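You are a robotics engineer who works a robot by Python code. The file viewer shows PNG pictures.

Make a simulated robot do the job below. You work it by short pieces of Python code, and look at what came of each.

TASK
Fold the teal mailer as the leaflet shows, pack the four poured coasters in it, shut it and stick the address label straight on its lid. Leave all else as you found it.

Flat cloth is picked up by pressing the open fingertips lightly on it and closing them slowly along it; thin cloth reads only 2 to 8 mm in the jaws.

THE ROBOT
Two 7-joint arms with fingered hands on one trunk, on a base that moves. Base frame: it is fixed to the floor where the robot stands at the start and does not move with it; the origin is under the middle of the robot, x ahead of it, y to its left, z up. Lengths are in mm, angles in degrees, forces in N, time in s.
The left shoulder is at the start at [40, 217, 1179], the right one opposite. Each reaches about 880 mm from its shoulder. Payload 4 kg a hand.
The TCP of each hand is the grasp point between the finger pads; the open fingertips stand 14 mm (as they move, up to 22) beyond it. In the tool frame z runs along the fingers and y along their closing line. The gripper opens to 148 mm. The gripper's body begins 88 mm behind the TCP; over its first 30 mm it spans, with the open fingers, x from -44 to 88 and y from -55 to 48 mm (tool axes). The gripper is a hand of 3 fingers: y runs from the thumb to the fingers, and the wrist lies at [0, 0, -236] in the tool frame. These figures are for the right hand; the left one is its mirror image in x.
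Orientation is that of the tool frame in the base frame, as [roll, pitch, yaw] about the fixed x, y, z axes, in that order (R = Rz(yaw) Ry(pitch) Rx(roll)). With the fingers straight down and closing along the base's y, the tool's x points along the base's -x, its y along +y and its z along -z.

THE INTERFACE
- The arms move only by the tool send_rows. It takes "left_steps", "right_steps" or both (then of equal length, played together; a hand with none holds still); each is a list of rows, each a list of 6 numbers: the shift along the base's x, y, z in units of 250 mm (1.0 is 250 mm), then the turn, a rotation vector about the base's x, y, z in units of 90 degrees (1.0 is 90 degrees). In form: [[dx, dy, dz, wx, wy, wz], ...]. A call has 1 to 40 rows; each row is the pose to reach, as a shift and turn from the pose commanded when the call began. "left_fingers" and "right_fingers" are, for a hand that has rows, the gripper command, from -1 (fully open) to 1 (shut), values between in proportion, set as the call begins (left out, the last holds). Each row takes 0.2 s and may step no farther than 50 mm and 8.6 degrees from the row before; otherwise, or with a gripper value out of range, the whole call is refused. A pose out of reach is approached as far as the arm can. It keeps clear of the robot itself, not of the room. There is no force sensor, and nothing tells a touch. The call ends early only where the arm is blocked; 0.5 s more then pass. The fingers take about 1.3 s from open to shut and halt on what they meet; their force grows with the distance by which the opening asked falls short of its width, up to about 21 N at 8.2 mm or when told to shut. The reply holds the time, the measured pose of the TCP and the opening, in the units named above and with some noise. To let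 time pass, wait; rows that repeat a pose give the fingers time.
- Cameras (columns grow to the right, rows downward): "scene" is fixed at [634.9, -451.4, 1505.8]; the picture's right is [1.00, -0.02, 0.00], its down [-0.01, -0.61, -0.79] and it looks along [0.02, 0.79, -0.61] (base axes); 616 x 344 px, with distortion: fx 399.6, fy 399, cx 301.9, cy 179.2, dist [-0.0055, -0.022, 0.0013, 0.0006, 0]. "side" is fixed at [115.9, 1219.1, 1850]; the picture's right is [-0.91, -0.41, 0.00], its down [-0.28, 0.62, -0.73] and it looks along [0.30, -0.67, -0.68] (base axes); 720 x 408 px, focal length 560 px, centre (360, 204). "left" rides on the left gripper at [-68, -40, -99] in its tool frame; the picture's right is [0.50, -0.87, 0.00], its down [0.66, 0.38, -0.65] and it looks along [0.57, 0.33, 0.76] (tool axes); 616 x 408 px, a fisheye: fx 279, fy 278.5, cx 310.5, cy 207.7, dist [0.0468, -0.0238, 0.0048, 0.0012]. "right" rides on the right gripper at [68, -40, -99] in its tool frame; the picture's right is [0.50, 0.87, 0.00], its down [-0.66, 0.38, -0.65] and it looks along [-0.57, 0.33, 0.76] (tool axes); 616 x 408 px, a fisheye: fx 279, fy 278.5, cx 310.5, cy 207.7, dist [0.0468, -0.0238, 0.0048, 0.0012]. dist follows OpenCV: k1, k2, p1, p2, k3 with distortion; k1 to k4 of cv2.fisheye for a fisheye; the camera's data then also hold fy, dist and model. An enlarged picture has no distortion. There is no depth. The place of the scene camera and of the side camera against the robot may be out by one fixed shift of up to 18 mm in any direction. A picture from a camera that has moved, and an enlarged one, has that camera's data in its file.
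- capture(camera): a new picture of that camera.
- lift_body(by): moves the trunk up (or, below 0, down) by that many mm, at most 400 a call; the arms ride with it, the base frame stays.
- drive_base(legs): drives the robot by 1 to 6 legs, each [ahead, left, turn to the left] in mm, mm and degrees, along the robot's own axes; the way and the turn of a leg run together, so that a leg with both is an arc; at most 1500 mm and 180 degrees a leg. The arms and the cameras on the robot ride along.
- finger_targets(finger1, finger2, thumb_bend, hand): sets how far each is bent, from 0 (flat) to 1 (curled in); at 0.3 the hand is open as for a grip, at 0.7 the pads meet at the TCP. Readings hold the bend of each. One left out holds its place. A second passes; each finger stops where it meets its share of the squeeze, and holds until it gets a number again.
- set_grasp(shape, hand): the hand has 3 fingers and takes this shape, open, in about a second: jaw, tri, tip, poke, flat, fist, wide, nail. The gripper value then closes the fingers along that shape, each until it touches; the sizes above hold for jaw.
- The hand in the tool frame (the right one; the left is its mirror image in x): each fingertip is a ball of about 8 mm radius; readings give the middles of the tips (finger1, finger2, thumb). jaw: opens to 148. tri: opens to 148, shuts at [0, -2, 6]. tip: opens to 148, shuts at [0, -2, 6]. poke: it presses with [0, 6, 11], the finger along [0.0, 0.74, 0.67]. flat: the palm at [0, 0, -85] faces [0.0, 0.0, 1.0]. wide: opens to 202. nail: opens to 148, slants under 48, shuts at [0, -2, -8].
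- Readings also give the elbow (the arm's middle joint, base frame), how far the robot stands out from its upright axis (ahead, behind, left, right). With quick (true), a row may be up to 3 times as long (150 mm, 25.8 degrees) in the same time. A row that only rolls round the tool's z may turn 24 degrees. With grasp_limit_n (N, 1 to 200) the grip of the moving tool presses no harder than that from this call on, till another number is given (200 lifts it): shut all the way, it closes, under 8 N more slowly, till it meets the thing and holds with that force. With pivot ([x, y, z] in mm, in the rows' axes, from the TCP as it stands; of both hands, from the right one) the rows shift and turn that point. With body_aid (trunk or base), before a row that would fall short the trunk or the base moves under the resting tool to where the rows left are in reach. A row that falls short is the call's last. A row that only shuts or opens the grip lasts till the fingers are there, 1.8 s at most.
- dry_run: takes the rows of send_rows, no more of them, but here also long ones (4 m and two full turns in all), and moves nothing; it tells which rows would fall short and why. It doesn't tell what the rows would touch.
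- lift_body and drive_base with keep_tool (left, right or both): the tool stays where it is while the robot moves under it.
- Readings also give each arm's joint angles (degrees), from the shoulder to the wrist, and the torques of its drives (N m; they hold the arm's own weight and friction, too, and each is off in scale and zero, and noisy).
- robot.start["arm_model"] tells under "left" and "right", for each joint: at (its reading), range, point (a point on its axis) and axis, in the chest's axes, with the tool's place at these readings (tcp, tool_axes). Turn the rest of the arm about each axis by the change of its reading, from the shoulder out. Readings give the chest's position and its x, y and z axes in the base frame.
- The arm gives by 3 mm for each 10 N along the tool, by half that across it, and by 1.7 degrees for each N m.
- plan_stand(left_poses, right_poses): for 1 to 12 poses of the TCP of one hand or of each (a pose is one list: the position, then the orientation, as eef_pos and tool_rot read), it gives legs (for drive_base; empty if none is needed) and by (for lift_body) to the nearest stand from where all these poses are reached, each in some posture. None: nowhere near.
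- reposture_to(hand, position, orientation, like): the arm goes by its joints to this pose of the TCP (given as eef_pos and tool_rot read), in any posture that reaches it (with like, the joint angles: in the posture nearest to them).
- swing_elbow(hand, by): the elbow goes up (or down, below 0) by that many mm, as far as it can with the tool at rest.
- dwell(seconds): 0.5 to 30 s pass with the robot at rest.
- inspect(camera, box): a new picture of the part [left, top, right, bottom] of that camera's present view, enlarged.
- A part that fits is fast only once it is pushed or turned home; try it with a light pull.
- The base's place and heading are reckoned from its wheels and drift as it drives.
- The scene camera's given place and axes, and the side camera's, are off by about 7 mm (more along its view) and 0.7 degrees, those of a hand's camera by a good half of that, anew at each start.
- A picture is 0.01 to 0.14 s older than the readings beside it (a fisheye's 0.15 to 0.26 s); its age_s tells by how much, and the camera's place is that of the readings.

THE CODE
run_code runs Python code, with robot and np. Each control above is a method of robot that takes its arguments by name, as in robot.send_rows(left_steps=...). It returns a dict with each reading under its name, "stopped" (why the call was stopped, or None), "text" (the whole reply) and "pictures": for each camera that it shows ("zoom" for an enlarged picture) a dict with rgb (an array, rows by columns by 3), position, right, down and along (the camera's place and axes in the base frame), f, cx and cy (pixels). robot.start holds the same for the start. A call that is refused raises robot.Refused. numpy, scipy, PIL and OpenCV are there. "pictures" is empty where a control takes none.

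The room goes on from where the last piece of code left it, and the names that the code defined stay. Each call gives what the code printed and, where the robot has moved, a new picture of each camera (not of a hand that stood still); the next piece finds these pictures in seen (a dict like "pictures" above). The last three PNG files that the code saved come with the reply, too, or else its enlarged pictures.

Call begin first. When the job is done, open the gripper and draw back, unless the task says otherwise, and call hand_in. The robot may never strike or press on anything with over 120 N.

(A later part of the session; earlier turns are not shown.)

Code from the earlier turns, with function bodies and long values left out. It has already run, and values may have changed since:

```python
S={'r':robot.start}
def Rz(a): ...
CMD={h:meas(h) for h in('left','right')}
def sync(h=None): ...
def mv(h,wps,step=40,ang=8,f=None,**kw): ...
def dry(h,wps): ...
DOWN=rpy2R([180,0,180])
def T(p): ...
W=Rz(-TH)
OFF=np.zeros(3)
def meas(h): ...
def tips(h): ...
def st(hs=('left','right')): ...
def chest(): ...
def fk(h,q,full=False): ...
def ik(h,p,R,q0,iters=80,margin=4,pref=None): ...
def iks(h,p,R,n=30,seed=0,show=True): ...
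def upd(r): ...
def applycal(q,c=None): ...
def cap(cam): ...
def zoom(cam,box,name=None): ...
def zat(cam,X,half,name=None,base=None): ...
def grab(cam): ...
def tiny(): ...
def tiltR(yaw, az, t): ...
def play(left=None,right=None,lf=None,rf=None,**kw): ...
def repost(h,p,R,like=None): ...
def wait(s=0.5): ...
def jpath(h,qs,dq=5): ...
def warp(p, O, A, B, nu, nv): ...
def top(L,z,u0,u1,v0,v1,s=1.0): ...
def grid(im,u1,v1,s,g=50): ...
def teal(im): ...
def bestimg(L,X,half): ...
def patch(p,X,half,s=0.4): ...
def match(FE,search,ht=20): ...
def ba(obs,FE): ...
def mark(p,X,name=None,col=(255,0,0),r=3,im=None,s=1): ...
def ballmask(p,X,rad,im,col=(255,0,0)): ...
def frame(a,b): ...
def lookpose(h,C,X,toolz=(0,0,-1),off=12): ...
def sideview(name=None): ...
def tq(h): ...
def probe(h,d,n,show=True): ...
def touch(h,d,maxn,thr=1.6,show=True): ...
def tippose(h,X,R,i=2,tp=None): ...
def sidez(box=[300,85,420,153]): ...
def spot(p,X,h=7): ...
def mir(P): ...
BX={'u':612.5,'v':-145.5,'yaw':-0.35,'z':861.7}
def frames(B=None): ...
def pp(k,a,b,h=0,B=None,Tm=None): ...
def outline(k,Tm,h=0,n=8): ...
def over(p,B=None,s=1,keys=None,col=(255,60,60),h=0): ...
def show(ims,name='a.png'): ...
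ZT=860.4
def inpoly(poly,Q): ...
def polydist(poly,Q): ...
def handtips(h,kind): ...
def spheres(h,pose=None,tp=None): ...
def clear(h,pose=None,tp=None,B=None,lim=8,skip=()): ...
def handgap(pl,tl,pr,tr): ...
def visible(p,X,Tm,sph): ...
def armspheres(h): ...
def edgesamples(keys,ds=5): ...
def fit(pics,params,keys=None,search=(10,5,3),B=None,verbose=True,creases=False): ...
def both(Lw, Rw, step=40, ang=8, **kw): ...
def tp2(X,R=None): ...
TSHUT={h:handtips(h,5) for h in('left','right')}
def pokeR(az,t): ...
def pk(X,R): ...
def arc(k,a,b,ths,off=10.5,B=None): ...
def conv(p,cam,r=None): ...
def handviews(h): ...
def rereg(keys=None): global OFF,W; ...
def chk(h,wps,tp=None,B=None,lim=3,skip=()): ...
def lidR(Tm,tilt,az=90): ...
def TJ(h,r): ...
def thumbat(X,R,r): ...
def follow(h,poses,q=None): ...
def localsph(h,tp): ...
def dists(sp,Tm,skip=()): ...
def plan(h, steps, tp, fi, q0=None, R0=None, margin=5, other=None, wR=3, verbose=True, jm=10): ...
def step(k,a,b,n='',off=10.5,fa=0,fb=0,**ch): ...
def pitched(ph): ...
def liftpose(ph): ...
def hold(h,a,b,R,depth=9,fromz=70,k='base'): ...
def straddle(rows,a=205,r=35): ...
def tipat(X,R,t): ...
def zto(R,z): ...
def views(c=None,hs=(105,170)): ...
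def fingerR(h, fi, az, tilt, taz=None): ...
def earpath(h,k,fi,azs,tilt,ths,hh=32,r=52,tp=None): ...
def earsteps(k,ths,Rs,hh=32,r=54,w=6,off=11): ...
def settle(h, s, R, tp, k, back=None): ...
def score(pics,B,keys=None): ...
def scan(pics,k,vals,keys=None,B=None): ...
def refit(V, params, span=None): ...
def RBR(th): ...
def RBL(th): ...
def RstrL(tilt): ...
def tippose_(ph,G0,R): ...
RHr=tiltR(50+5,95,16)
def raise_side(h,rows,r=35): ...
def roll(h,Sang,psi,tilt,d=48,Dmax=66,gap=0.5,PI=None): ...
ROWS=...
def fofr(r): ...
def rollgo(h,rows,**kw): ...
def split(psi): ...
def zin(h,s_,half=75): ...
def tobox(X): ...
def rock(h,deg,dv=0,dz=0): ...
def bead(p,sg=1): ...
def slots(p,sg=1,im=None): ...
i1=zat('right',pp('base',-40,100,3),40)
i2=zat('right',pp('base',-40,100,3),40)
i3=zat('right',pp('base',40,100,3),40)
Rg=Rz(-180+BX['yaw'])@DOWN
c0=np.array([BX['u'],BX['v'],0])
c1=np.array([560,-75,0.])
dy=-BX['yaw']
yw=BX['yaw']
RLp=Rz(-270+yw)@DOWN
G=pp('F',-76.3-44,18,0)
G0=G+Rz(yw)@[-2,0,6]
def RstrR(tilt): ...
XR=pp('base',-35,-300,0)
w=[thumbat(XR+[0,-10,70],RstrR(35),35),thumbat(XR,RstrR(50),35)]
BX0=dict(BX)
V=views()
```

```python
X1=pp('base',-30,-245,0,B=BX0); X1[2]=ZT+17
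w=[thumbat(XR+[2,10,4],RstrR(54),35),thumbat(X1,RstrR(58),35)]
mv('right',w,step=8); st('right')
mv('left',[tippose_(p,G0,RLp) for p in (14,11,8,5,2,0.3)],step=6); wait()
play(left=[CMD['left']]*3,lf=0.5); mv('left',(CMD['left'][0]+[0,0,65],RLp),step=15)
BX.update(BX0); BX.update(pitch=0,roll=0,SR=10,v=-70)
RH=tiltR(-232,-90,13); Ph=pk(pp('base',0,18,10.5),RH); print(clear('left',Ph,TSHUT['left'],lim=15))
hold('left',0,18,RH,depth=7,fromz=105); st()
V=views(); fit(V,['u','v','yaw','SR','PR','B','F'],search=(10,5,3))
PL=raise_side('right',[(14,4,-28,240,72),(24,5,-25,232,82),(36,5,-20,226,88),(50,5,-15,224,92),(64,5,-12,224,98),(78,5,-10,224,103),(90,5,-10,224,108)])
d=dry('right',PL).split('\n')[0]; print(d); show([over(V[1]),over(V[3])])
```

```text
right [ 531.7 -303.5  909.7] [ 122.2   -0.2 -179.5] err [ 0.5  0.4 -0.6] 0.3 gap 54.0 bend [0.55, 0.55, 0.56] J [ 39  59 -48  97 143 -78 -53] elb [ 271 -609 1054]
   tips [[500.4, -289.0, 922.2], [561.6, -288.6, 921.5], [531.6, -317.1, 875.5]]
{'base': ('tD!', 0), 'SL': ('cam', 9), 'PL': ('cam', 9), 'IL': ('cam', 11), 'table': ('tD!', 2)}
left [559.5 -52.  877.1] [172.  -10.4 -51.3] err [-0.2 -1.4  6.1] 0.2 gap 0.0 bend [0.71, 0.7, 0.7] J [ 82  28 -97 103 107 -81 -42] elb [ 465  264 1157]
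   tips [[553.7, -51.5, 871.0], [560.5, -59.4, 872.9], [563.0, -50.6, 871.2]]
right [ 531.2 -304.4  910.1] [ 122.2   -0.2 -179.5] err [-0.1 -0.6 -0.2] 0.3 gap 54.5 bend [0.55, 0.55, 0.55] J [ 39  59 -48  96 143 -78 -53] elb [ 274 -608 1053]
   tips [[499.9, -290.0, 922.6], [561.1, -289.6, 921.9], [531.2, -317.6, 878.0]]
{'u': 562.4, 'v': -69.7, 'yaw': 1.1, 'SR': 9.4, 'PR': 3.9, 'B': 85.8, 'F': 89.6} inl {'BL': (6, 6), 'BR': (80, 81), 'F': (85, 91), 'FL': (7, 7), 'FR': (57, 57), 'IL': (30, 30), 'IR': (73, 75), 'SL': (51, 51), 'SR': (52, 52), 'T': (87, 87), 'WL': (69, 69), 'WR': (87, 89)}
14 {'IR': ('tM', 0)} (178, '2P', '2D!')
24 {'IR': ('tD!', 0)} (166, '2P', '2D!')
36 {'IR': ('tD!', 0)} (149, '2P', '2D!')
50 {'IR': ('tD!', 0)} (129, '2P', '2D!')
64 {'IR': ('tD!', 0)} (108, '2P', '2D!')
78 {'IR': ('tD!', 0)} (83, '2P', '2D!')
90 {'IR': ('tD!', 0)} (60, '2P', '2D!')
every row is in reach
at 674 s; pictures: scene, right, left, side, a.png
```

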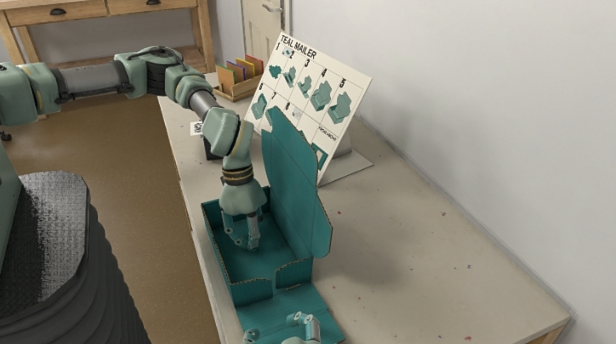

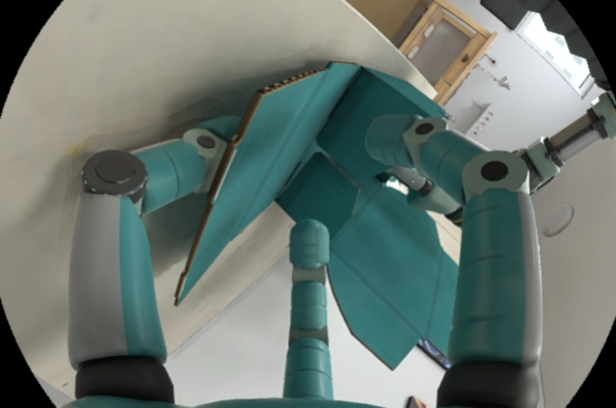

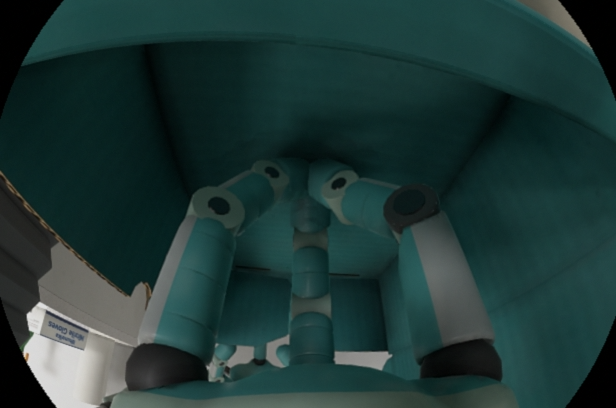

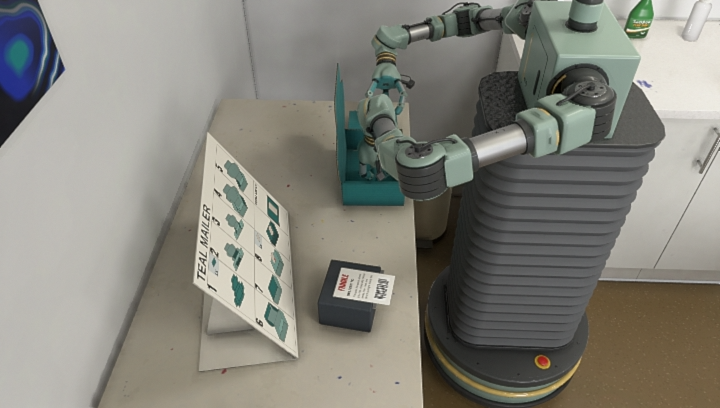

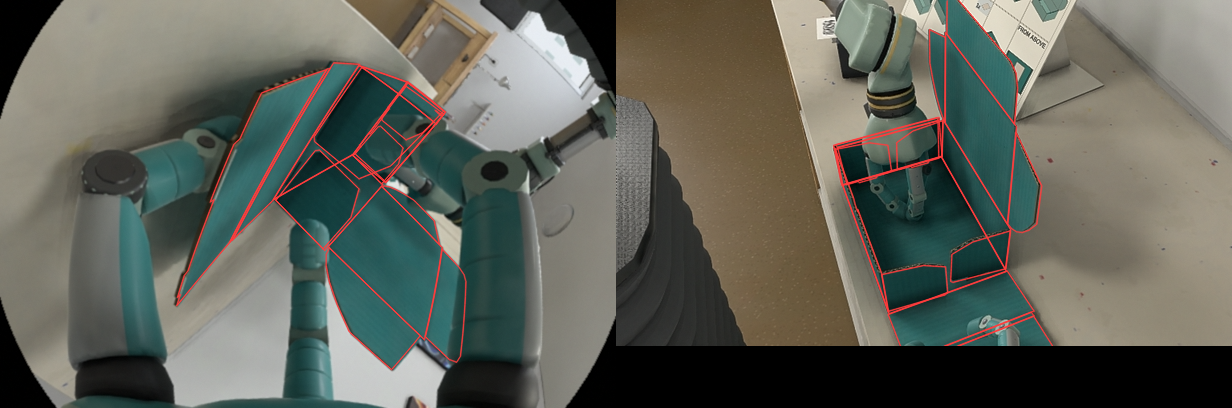

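```python
mv('right',PL,step=8,ang=4); wait(); st('right')
BX.update(SR=88,PR=3,IR=0); V=views(); fit(V,['u','v','yaw','SR','PR','B','F'],search=(10,5,3)); i1=over(V[3])
mv('right',PL[::-1][1:4],step=10,ang=5); P,R=CMD['right']; mv('right',(P-R[:,2]*75,R),step=15); wait()
BX.update(SR=55,PR=0,IR=0); V=views(); scan(V,'SR',np.arange(40,76,2.)); fit(V,['u','v','yaw','SR','PR','BR','FR','F','B'],search=(6,3)); show([i1,over(V[1])])
def split(psi):
    P=min(psi*0.96,100); return P,psi-P
PL=[roll('right',*row,Dmax=70)[0] for row in ROWS[:9]]
P,R=PL[0]; yv=Rz(BX['yaw'])@np.array([0,-1.,0])
app=[(CMD['right'][0]+yv*45,CMD['right'][1]),(P+yv*42+[0,0,25],R),(P+yv*22,R)]
print(chk('right',app+[PL[0]],TJ('right',47),lim=5)); d=dry('right',app+PL).split('\n')[0]; print(d, follow('right',app)); print([handgap(None,None,P,TJ('right',47)) for P in PL[-2:]])
```

```text
right [ 555.9 -161.2  982.8] [ 167.2    0.1 -179.1] err [1.7 2.  0.6] 0.3 gap 53.5 bend [0.55, 0.55, 0.56] J [  84   31  -80  107  123 -103   17] elb [ 453 -471 1180]
   tips [[524.4, -142.5, 981.0], [585.6, -142.0, 980.9], [556.4, -193.2, 969.5]]
{'u': 562.0, 'v': -73.1, 'yaw': 1.0, 'SR': 88.5, 'PR': 10.0, 'B': 85.7, 'F': 91.5} inl {'BL': (6, 7), 'BR': (7, 7), 'F': (67, 67), 'FL': (2, 2), 'FR': (28, 30), 'IL': (10, 15), 'IR': (63, 63), 'SL': (44, 44), 'SR': (10, 10), 'T': (52, 52), 'WL': (38, 38), 'WR': (49, 49)}
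{'u': 561.9, 'v': -71.8, 'yaw': 1.2, 'SR': 56.7, 'PR': 2.3, 'BR': 94.1, 'FR': 80.1, 'F': 91.2, 'B': 85.6} inl {'BL': (7, 9), 'BR': (24, 28), 'F': (103, 103), 'FL': (5, 7), 'FR': (15, 18), 'IL': (42, 46), 'IR': (71, 72), 'SL': (49, 50), 'SR': (29, 29), 'T': (95, 95), 'WL': (69, 69), 'WR': (51, 51)}
{}
every row is in reach [([78, 61, -72, 102, 142, -90, -27], 0, 0), ([51, 58, -56, 82, 162, -87, -61], 0, 0), ([53, 57, -64, 82, 162, -81, -67], 0, 0)]
[(53, '2P', '2D!'), (47, '2P', '2D!')]
at 684 s; pictures: scene, right, side, a.png
```

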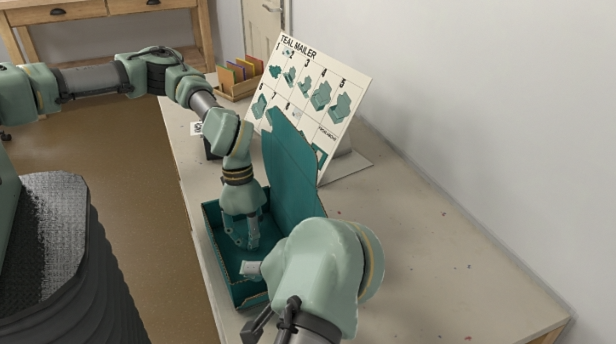

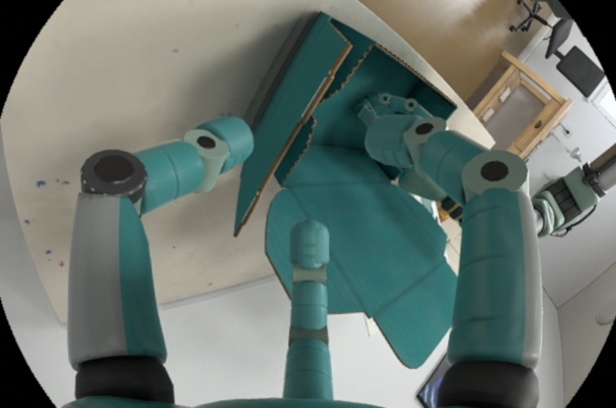

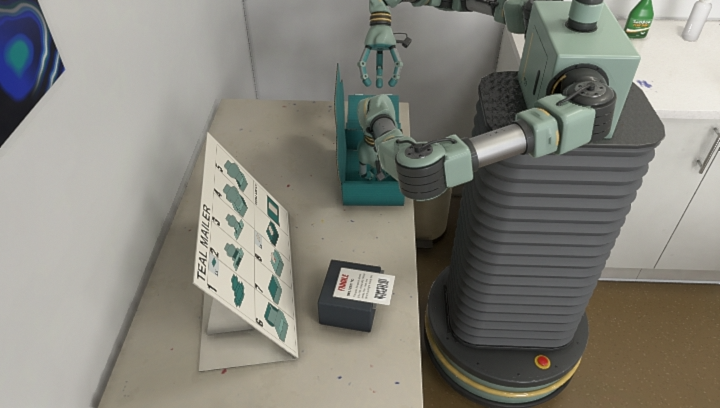

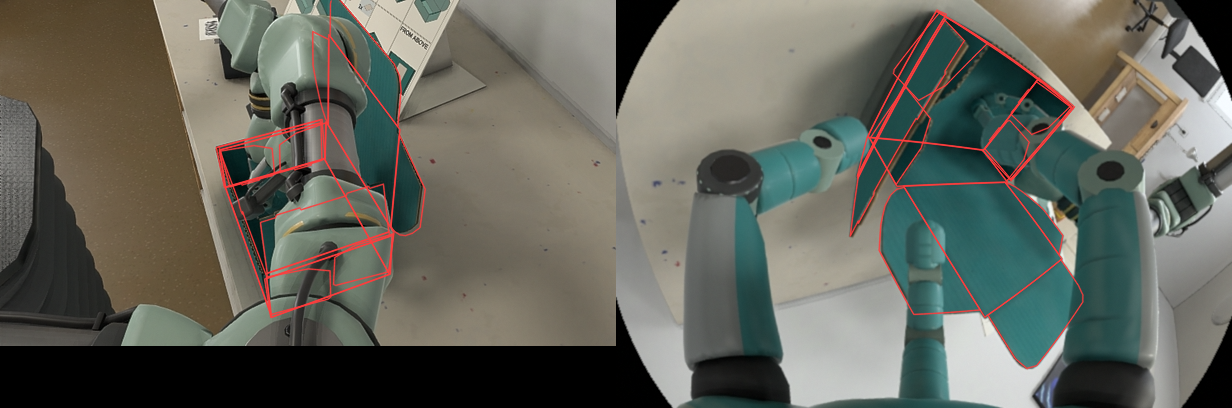

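```python
mv('right',app,step=15,f=fofr(47))
if S['ok']:
    mv('right',PL[:8],step=8,ang=4); wait(); st('right')
    BX.update(SR=90,PR=78,IR=2); V=views(); fit(V,['u','v','yaw','SR','PR','IR'],search=(8,4,3))
    Bb=rollgo('right',[(90,92,26),(90,100,22),(90,108,18),(90,116,14),(90,124,11),(90,132,7),(90,140,4),(90,148,1),(90,155,-1),(90,162,-3)],d=50)
    BX.update(Bb); V=views(); fit(V,['u','v','yaw','SR','PR','IR'],search=(8,4,3)); show([over(V[1],keys=['IR','PR','SR']),slots(zat('left',pp('base',0,-100,15),70),-1)])
```

```text
right [ 565.8 -159.2  945.1] [ 150.7    0.2 -178.9] err [2.  1.2 0.5] 0.4 gap 78.5 bend [0.49, 0.49, 0.49] J [ 72  38 -74 106 115 -86  -2] elb [ 419 -508 1121]
   tips [[523.8, -135.8, 951.9], [606.3, -134.8, 952.4], [566.7, -197.4, 917.3]]
{'u': 561.6, 'v': -69.5, 'yaw': 0.8, 'SR': 86.8, 'PR': 70.5, 'IR': 16.6} inl {'BL': (4, 4), 'BR': (15, 15), 'F': (90, 92), 'FL': (10, 11), 'FR': (8, 12), 'IL': (22, 22), 'IR': (54, 54), 'SL': (44, 47), 'SR': (13, 13), 'T': (78, 78), 'WL': (52, 52), 'WR': (40, 40)}
right [ 562.2 -167.9  897.6] [-177.     0.  -179.3] err [-0.8  1.4  0.7] 0.0 gap 39.5 bend [0.62, 0.62, 0.59] J [  85   22  -96  100  116 -105   20] elb [ 473 -417 1168]
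   tips [[541.0, -154.9, 892.1], [581.7, -155.5, 891.9], [562.3, -196.3, 892.8]]
{'u': 561.7, 'v': -72.9, 'yaw': 1.0, 'SR': 92.0, 'PR': 124.2, 'IR': 30.3} inl {'BL': (7, 7), 'BR': (5, 5), 'F': (59, 60), 'FL': (8, 8), 'FR': (16, 20), 'IL': (21, 21), 'IR': (77, 81), 'SL': (37, 40), 'SR': (28, 28), 'T': (81, 81), 'WL': (45, 45), 'WR': (56, 56)}
at 705 s; pictures: scene, right, side, a.png
```

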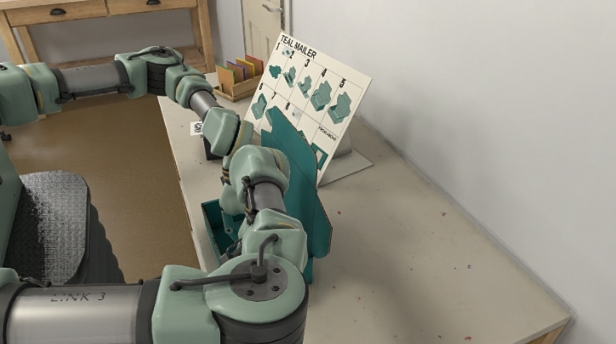

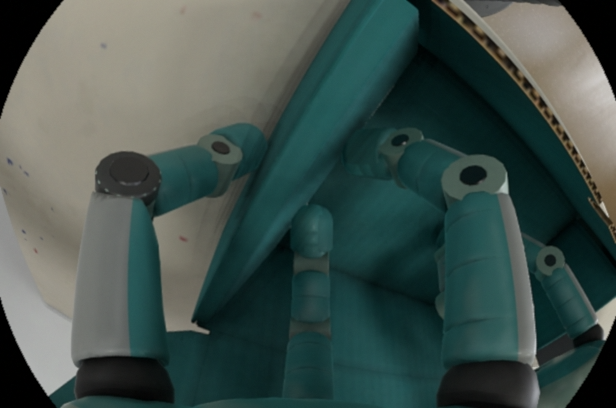

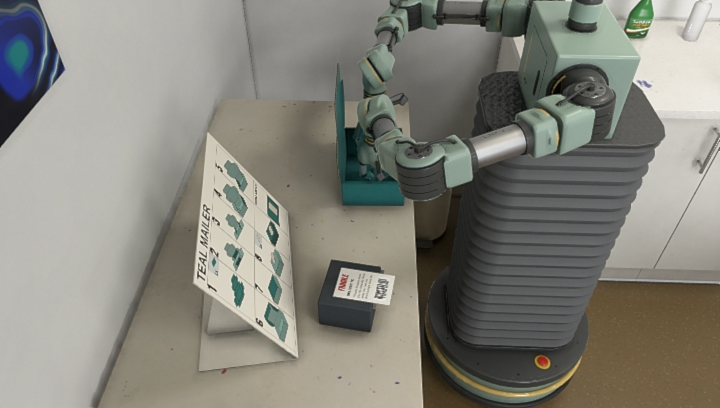

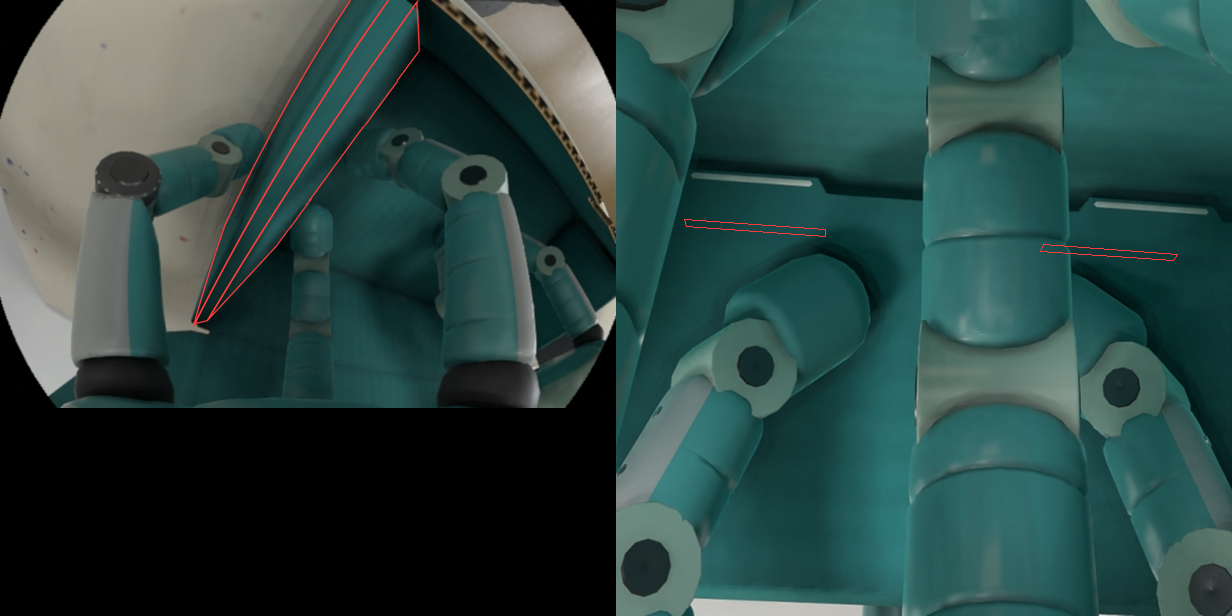

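```python
def zs_(): return slots(zat('left',pp('base',0,-100,10),70),-1)[100:420]
P,R=CMD['right']
mv('right',[(P+[0,-3,0],R)],f=0.62); mv('right',[(P+[0,-6,0],R)]*2,f=1); wait(1); print(tobox(tips('right')).round(1).tolist(),meas('right')[0]-CMD['right'][0]); ims=[zs_()]
rock('right',5); ims.append(zs_())
rock('right',5); ims.append(zs_())
rock('right',5); ims.append(zs_())
show([np.vstack(ims[:2]),np.vstack(ims[2:])])
```

```text
[[-6.6, -90.4, 38.9], [4.9, -89.9, 39.7], [-0.5, -124.9, 33.3]] [-0.2  3.2  2.7]
[[-6.4, -90.2, 39.9], [4.7, -89.9, 38.9], [-0.6, -122.2, 32.5]] err [-0.   3.   1.5] 31.1
[[-5.1, -93.0, 39.0], [5.7, -93.7, 39.9], [-0.5, -123.0, 32.1]] err [ 0.8  0.8 -0.9] 30.4
[[-4.6, -96.3, 40.0], [5.2, -96.4, 40.5], [1.7, -123.1, 31.0]] err [ 1.2 -0.  -1.3] 25.6
at 714 s; pictures: scene, right, side, a.png
```

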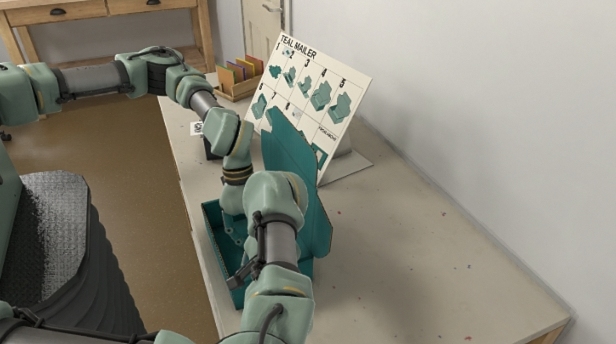

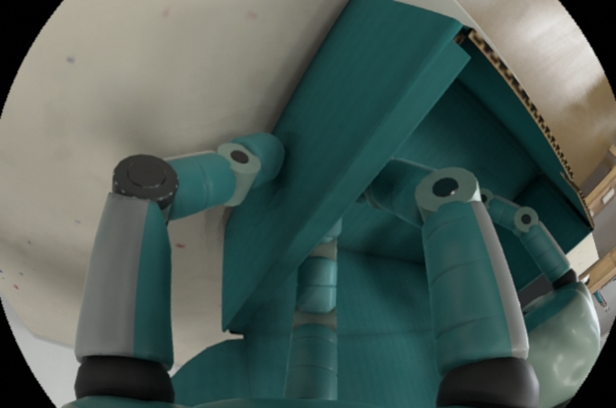

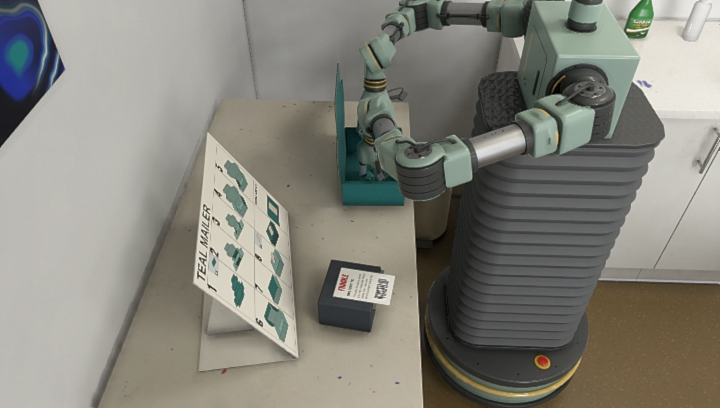

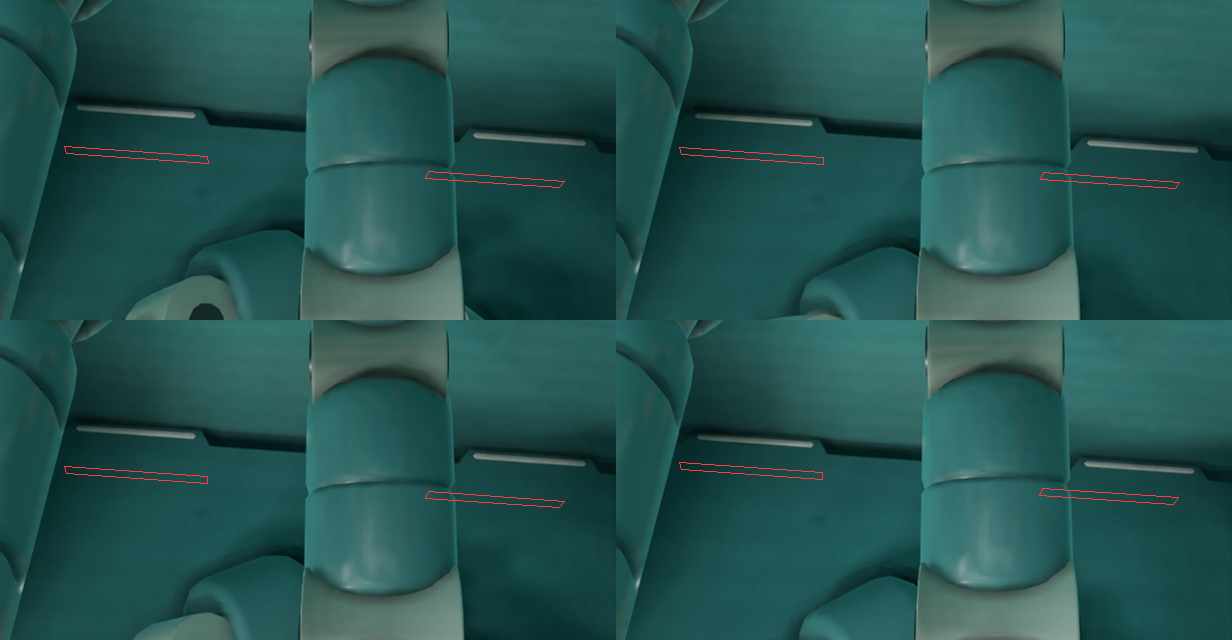

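```python
play(right=[CMD['right']]*2,rf=0.48); wait(); ims=[zs_()]; print(tobox(tips('right')).round(1).tolist())
Rg=Rz(BX['yaw'])@tiltR(0,90,-2); G=pp('base',0,-104,23)
mv('right',(G,Rg),step=4,ang=3); play(right=[CMD['right']]*2,rf=1); wait(1); print(tobox(tips('right')).round(1).tolist(),meas('right')[0]-CMD['right'][0]); ims.append(zs_())
rock('right',5,dv=2); ims.append(zs_())
rock('right',5,dv=1); ims.append(zs_())
show([np.vstack(ims[:2]),np.vstack(ims[2:])])
```

```text
[[-22.8, -89.8, 38.5], [22.8, -89.5, 38.1], [-0.1, -129.1, 29.8]]
[[-3.6, -103.1, 17.4], [6.4, -101.8, 16.6], [0.6, -122.0, 17.0]] [ 1.4  0.3 -1.9]
[[-5.3, -103.0, 19.4], [5.1, -103.0, 19.2], [-0.6, -123.3, 17.9]] err [ 0.1  1.1 -1.1] 13.7
[[-5.0, -102.5, 19.5], [5.0, -101.9, 19.1], [1.2, -122.3, 17.4]] err [ 0.4  1.9 -2.6] 13.6
at 724 s; pictures: scene, right, side, a.png
```

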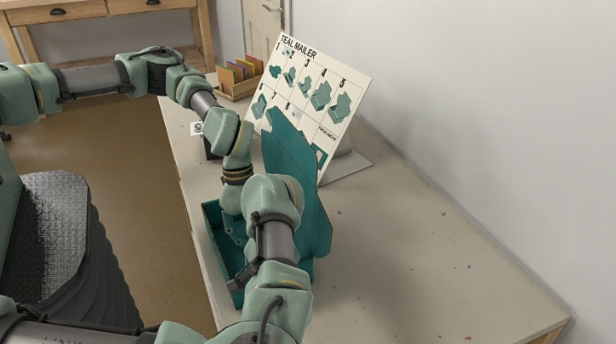

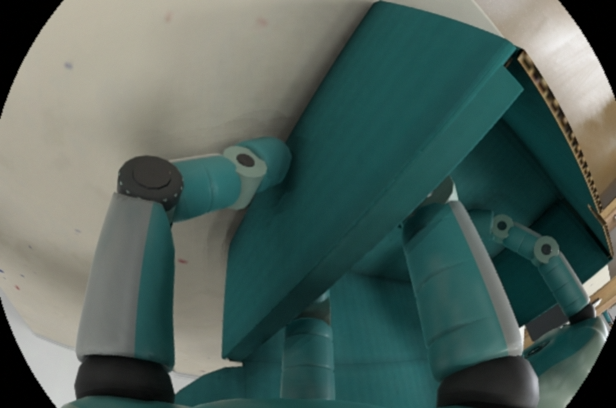

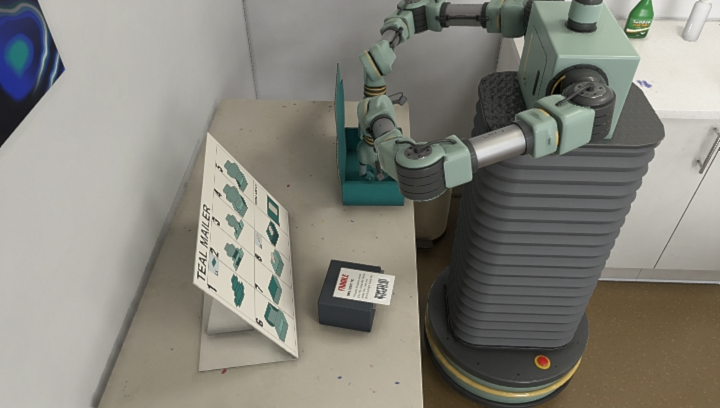

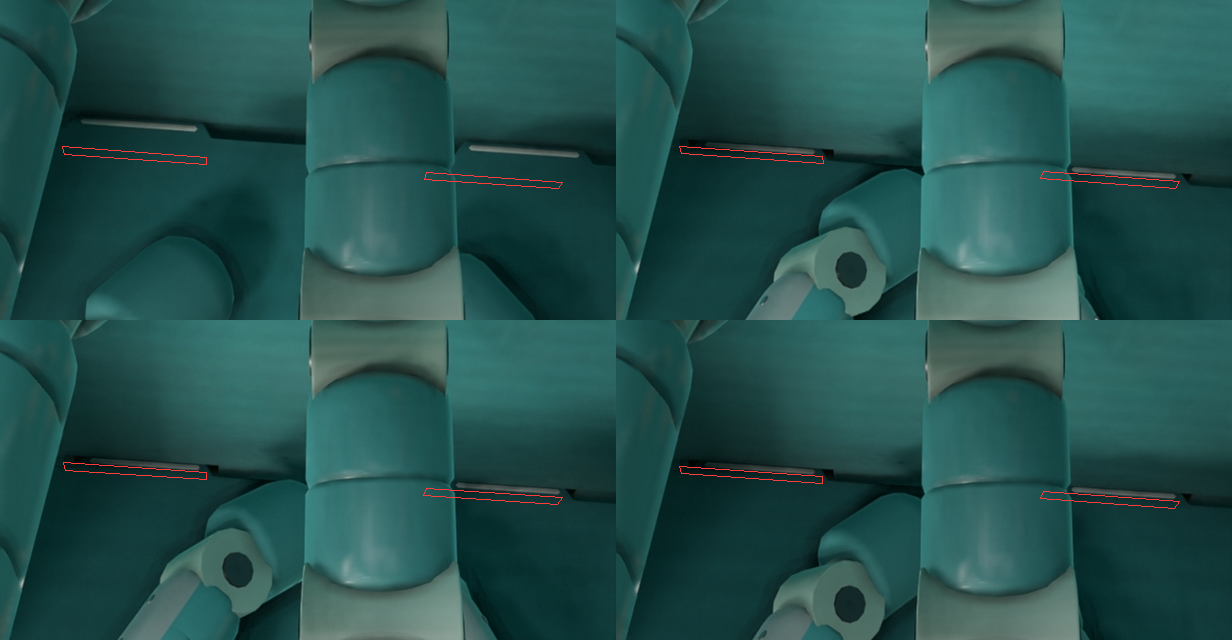

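```python
rock('right',-10,dv=-1,dz=-1); ims=[zs_()]
for f in (0.75,0.6,0.4): play(right=[CMD['right']]*2,rf=f)
wait(1); ims.append(zs_())
mv('right',(CMD['right'][0]+[0,0,85],CMD['right'][1]),step=15); wait()
BX.update(SR=89,PR=95,IR=86); V=views(); fit(V,['u','v','yaw','SR','B','F'],search=(6,3))
show([np.vstack(ims)]); show([slots(zat('left',pp('base',a,-110,3),30),-1) for a in(-40,45)],'b.png')
```

```text
[[-3.0, -103.2, 19.4], [6.4, -103.5, 17.5], [1.4, -123.6, 19.4]] err [1.2 0.7 0.6] 13.6
{'u': 562.5, 'v': -71.4, 'yaw': 1.2, 'SR': 89.2, 'B': 85.9, 'F': 90.5} inl {'BL': (3, 3), 'BR': (4, 8), 'F': (71, 71), 'FL': (2, 3), 'FR': (17, 21), 'IL': (19, 20), 'IR': (34, 34), 'SL': (44, 45), 'SR': (36, 36), 'T': (50, 50), 'WL': (38, 38), 'WR': (51, 51)}
at 732 s; pictures: scene, right, side, a.png, b.png
```

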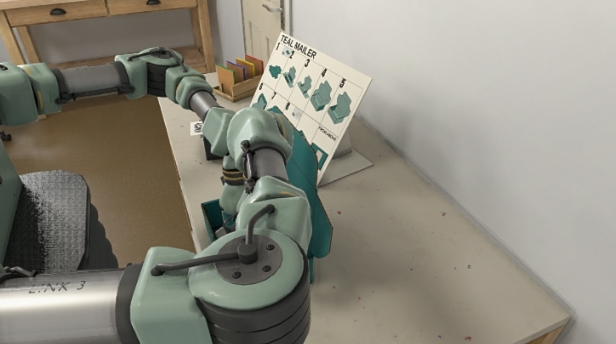

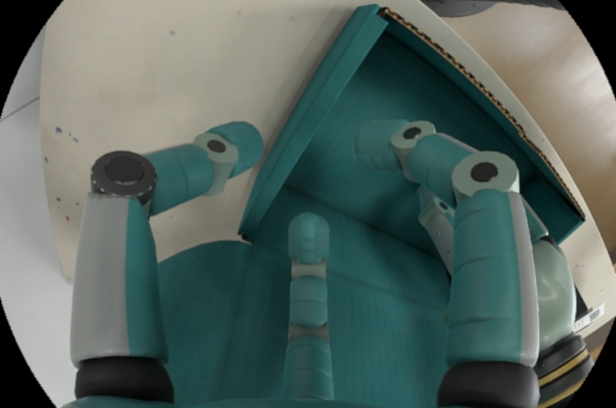

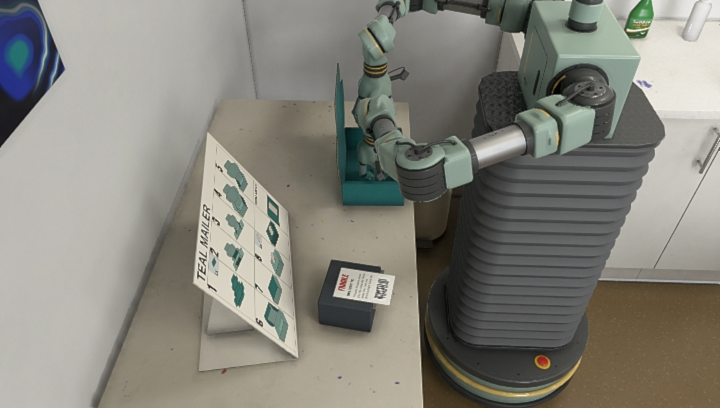

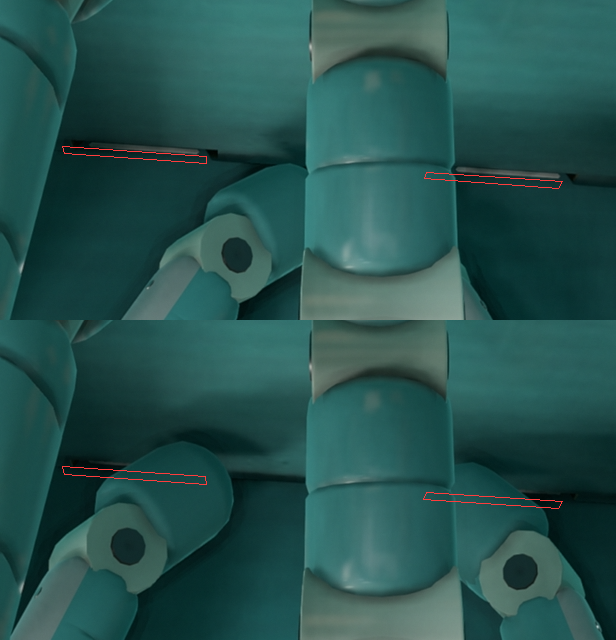

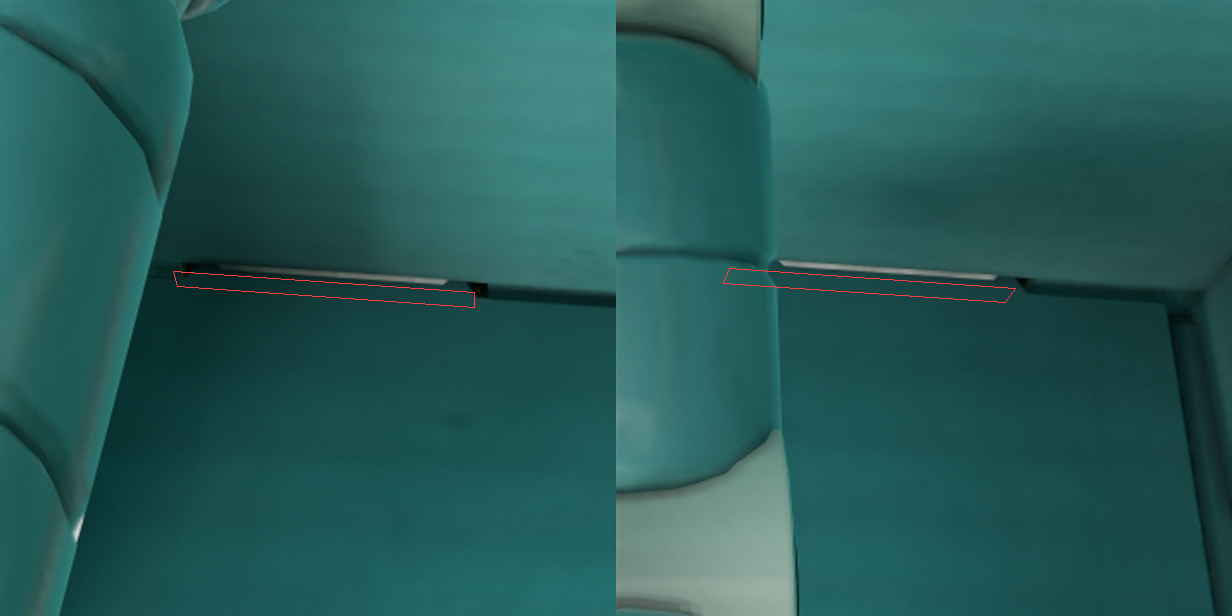

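```python
Rp=Rz(BX['yaw'])@tiltR(0,90,5); X=pp('base',0,-113.5,75+9)
mv('right',pk(X+[0,0,25],Rp),f=1,step=10); wait(1); mv('right',pk(X+[0,0,5],Rp),step=5)
touch('right',(0,0,-1.5),9,thr=4); i1=slots(zat('left',pp('base',-40,-110,3),30),-1)
mv('right',[pk(X+[0,0,40],Rp),((520,-270,1020),tiltR(25,80,15))],step=20); play(right=[CMD['right']],rf=-1)
i2=slots(zat('left',pp('base',-40,-110,3),30),-1)
mv('left',[pk(tips('left')[2]+[0,3,45],RH),pk(pp('base',-10,30,125),RH)],step=20)
Rp=Rz(BX['yaw'])@tiltR(-180,-90,5); X=pp('base',0,115,75+9)
mv('left',[pk(X+[0,0,30],Rp),pk(X+[0,0,5],Rp)],step=15)
touch('left',(0,0,-1.5),9,thr=4)
mv('left',[pk(X+[0,0,40],Rp),((520,130,1020),tiltR(-205,-80,15))],step=20); play(left=[CMD['left']],lf=-1); wait(1)
V=views(); fit(V,['u','v','yaw','SR','SL','B','F','lid'],search=(6,3))
show([i1,i2]); show([zat('left',pp('base',0,-60,30),70),zat('right',pp('base',0,60,30),70)],'b.png')
```

```text
[ 564.8 -185.4  955.2] meas [ 565.3 -184.5  956.4] F 0 tips z [949.8 950.9 950.3]
[ 564.8 -185.4  953.7] meas [ 566.3 -184.7  954.4] F 0.1 tips z [947.8 948.9 948.3]
[ 564.8 -185.4  952.2] meas [ 566.1 -184.4  953.4] F -0.3 tips z [946.8 947.9 947.3]
[ 564.8 -185.4  950.7] meas [ 564.1 -183.8  952. ] F 2.4 tips z [946.4 946.5 945.9]
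[ 564.8 -185.4  949.2] meas [ 564.1 -183.7  951.9] F 5.5 tips z [946.3 946.4 945.8]
[ 564.8 -185.4  947.7] meas [ 564.1 -183.6  951.8] F 7.4 tips z [946.2 946.3 945.7]
[ 564.8 -185.4  946.2] meas [ 565.9 -182.6  951.9] F 9.4 tips z [946.3 946.4 945.8]
[560.1  44.1 955.2] meas [557.8  44.3 954.3] F 0 tips z [948.9 947.5 947.4]
[560.1  44.1 953.7] meas [559.9  43.2 952.8] F 0.2 tips z [947.4 946.  945.9]
[560.1  44.1 952.2] meas [559.5  44.4 952.5] F 1.9 tips z [947.1 946.9 945.6]
[560.1  44.1 950.7] meas [559.5  44.3 952.5] F 3.7 tips z [947.1 946.9 945.6]
[560.1  44.1 949.2] meas [559.6  44.3 952.4] F 5.3 tips z [947.  946.9 945.5]
[560.1  44.1 947.7] meas [559.2  42.9 952.6] F 9.7 tips z [946.7 947.1 945.7]
{'u': 562.6, 'v': -71.2, 'yaw': 1.0, 'SR': 89.0, 'SL': 90.9, 'B': 88.1, 'F': 90.1, 'lid': -1.7} inl {'BL': (11, 13), 'BR': (9, 10), 'F': (97, 97), 'FL': (8, 10), 'FR': (9, 12), 'IL': (22, 36), 'IR': (41, 42), 'SL': (76, 79), 'SR': (52, 59), 'T': (84, 84), 'WL': (112, 113), 'WR': (147, 147)}
at 754 s; pictures: scene, right, left, side, a.png, b.png
```

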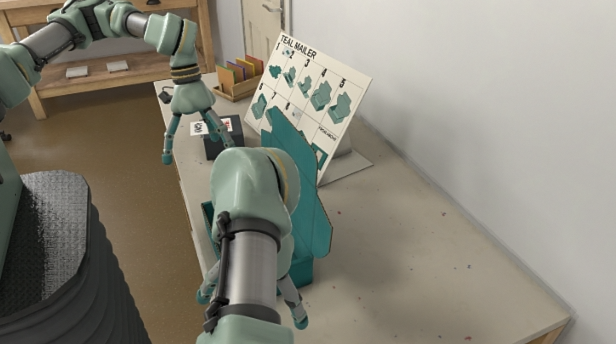

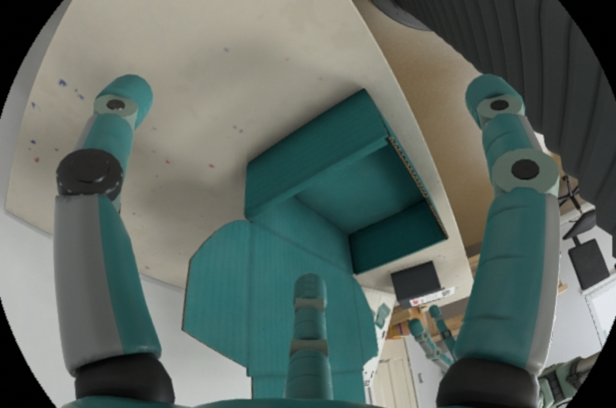

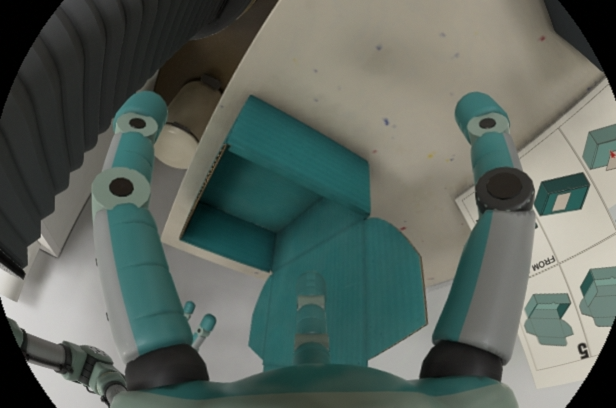

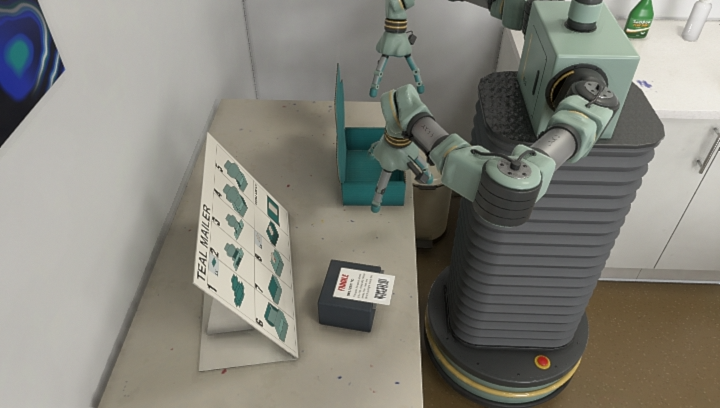

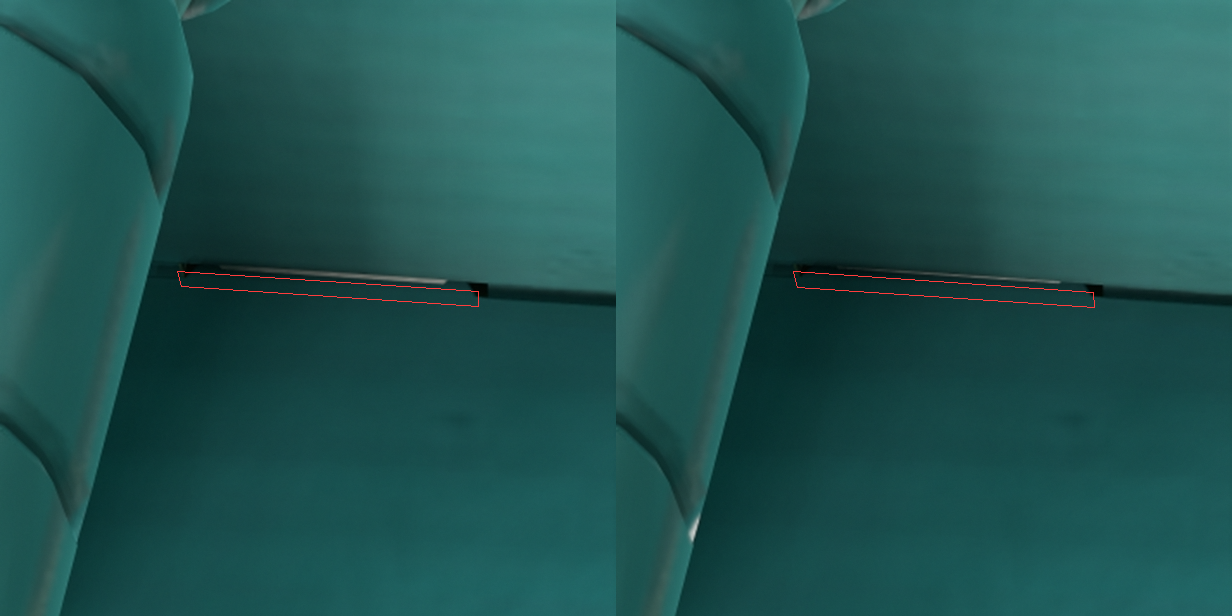

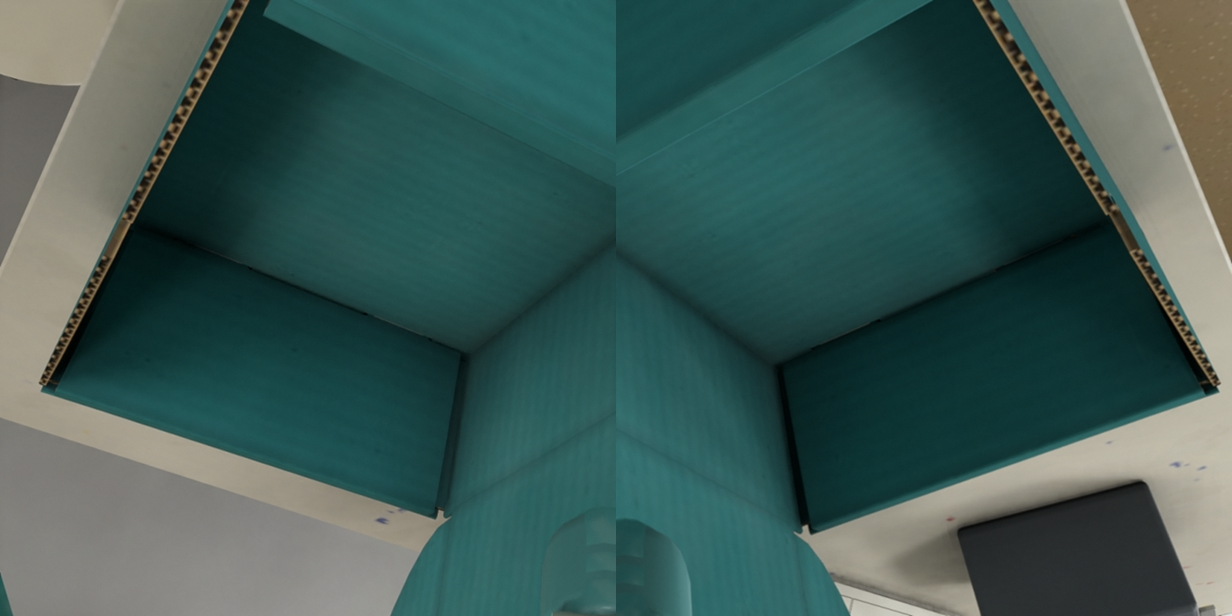

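```python
both([((500,140,1080),Rz(-180)@DOWN)],[((490,-270,1080),Rz(20)@DOWN)])
def basepose():
    x,y,hd=S['r']['robot x, y, heading']; p=W@np.array([x,y,0.])+OFF; return p[0],p[1],hd+np.degrees(np.arctan2(W[1,0],W[0,0]))
def goto(u,v,hd,turn_first=False):
    u0,v0,h0=basepose()
    if turn_first: d=Rz(-hd)@np.array([u-u0,v-v0,0]); legs=[[0,0,float(hd-h0)],[float(d[0]),float(d[1]),0]]
    else: d=Rz(-h0)@np.array([u-u0,v-v0,0]); legs=[[float(d[0]),float(d[1]),0],[0,0,float(hd-h0)]]
    legs=[l for l in legs if max(abs(l[0]),abs(l[1]))>3 or abs(l[2])>0.7]
    upd(robot.drive_base(legs=legs)); sync(); print('base',np.round(basepose(),1))
print(basepose()); goto(122,480,-20); st(); print(chest()[0],S['r']['stands out'])
```

```text
(np.float64(88.32987308781702), np.float64(-91.21842035782542), np.float64(-0.7530650015459877))
base [121.6 479.  -19.6]
left [ 582.9  566.  1079. ] [179.9  -0.1 -19. ] err [0. 0. 0.] 0.0 gap 146.7 bend [0.3, 0.3, 0.3] J [ 121   50 -109  121  141 -102    9] elb [ 527  845 1331]
   tips [[503.1, 550.2, 1073.1], [635.8, 505.1, 1073.2], [609.2, 643.8, 1072.9]]
right [ 443.4  182.4 1081.1] [ 179.9    0.  -179.1] err [0. 0. 0.] 0.0 gap 148.1 bend [0.3, 0.3, 0.3] J [ 107   42  -89  121  145 -115    7] elb [ 271  -42 1288]
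   tips [[371.7, 222.5, 1075.5], [513.5, 224.6, 1075.1], [443.7, 100.9, 1075.7]]
[ 123.7  478.6 1204.7] [490.0, 276.0, 552.0, 502.0]
at 760 s; pictures: scene, right, left, side
```

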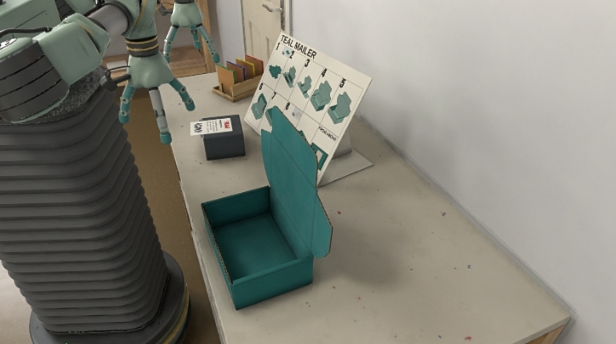

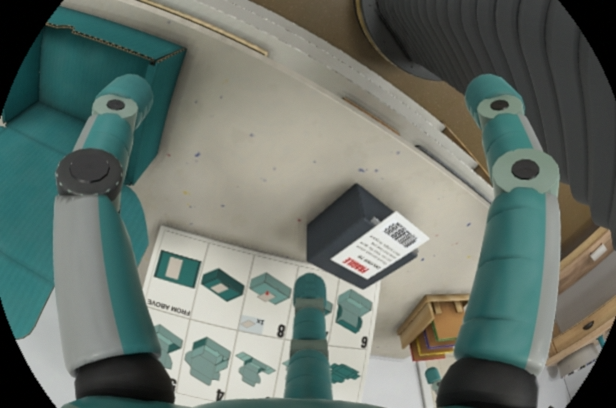

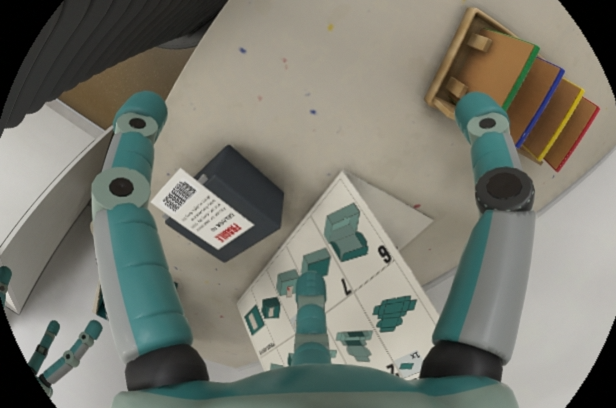

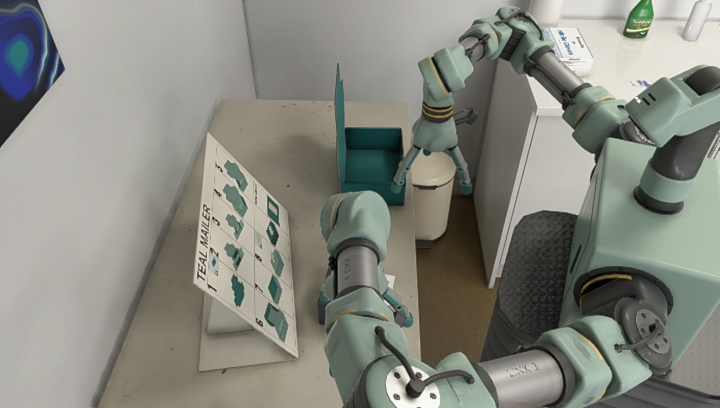

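```python
VIS=['F','SL','SR','B','lid','WL','WR','T','PL','PR']
both([((640,680,1060),tiltR(-125,25,10))],[((500,10,1050),tiltR(-50,-20,12))]); wait(1); st()
def rereg(hs=('left','right')):
    global W,OFF
    Bb=dict(BX); fit(sum([handviews(h) for h in hs],[]),['u','v','yaw'],B=Bb,keys=VIS,search=(14,8,4,3))
    dR=Rz(BX['yaw']-Bb['yaw']); c0=np.array([BX['u'],BX['v'],0]); c1=np.array([Bb['u'],Bb['v'],0]); print('shift',c0-c1,round(BX['yaw']-Bb['yaw'],2))
    W=dR@W; OFF=dR@(OFF-c1)+c0
    for h in CMD: CMD[h]=(dR@(CMD[h][0]-c1)+c0,dR@CMD[h][1])
rereg(['right'])
k1=zat('left',[765,738,950],75); ov=over(cap('right'))
mv('left',((720,830,1060),tiltR(-200,-50,10))); wait(1); st('left')
k2=zat('left',[765,738,950],95); show([k1,k2]); show(ov,'b.png')
```

```text
left [ 640.7  678.4 1058.1] [175.2  -8.6  55.3] err [ 0.7 -1.6 -1.9] 0.2 gap 146.7 bend [0.3, 0.3, 0.3] J [ 132   62 -127  121  128 -101   68] elb [ 477  913 1322]
   tips [[635.1, 598.0, 1045.2], [713.7, 712.3, 1066.0], [574.7, 725.9, 1045.3]]
right [ 498.     9.4 1049. ] [174.1  10.6 129.5] err [-2.  -0.6 -1. ] 0.3 gap 148.1 bend [0.3, 0.3, 0.3] J [ 102   57  -92  107  122 -106   24] elb [ 196  -85 1249]
   tips [[485.9, 89.6, 1034.5], [574.5, -18.1, 1060.2], [436.8, -43.0, 1035.4]]
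{'u': 562.6, 'v': -70.0, 'yaw': 1.0} inl {'F': (72, 72), 'SL': (28, 28), 'SR': (0, 5), 'T': (13, 13), 'WL': (52, 53), 'WR': (57, 58)}
shift [ 0.  -1.2  0. ] -0.04
left [ 718.9  829.9 1060.7] [175.1  -8.4 -19.6] err [-1.1 -0.1  0.7] 0.3 gap 146.7 bend [0.3, 0.3, 0.3] J [ 120   78 -110   89  134 -109  -45] elb [ 434  972 1245]
   tips [[639.8, 814.4, 1048.1], [770.6, 768.2, 1068.4], [747.5, 906.0, 1047.8]]
at 767 s; pictures: scene, right, left, side, a.png, b.png
```

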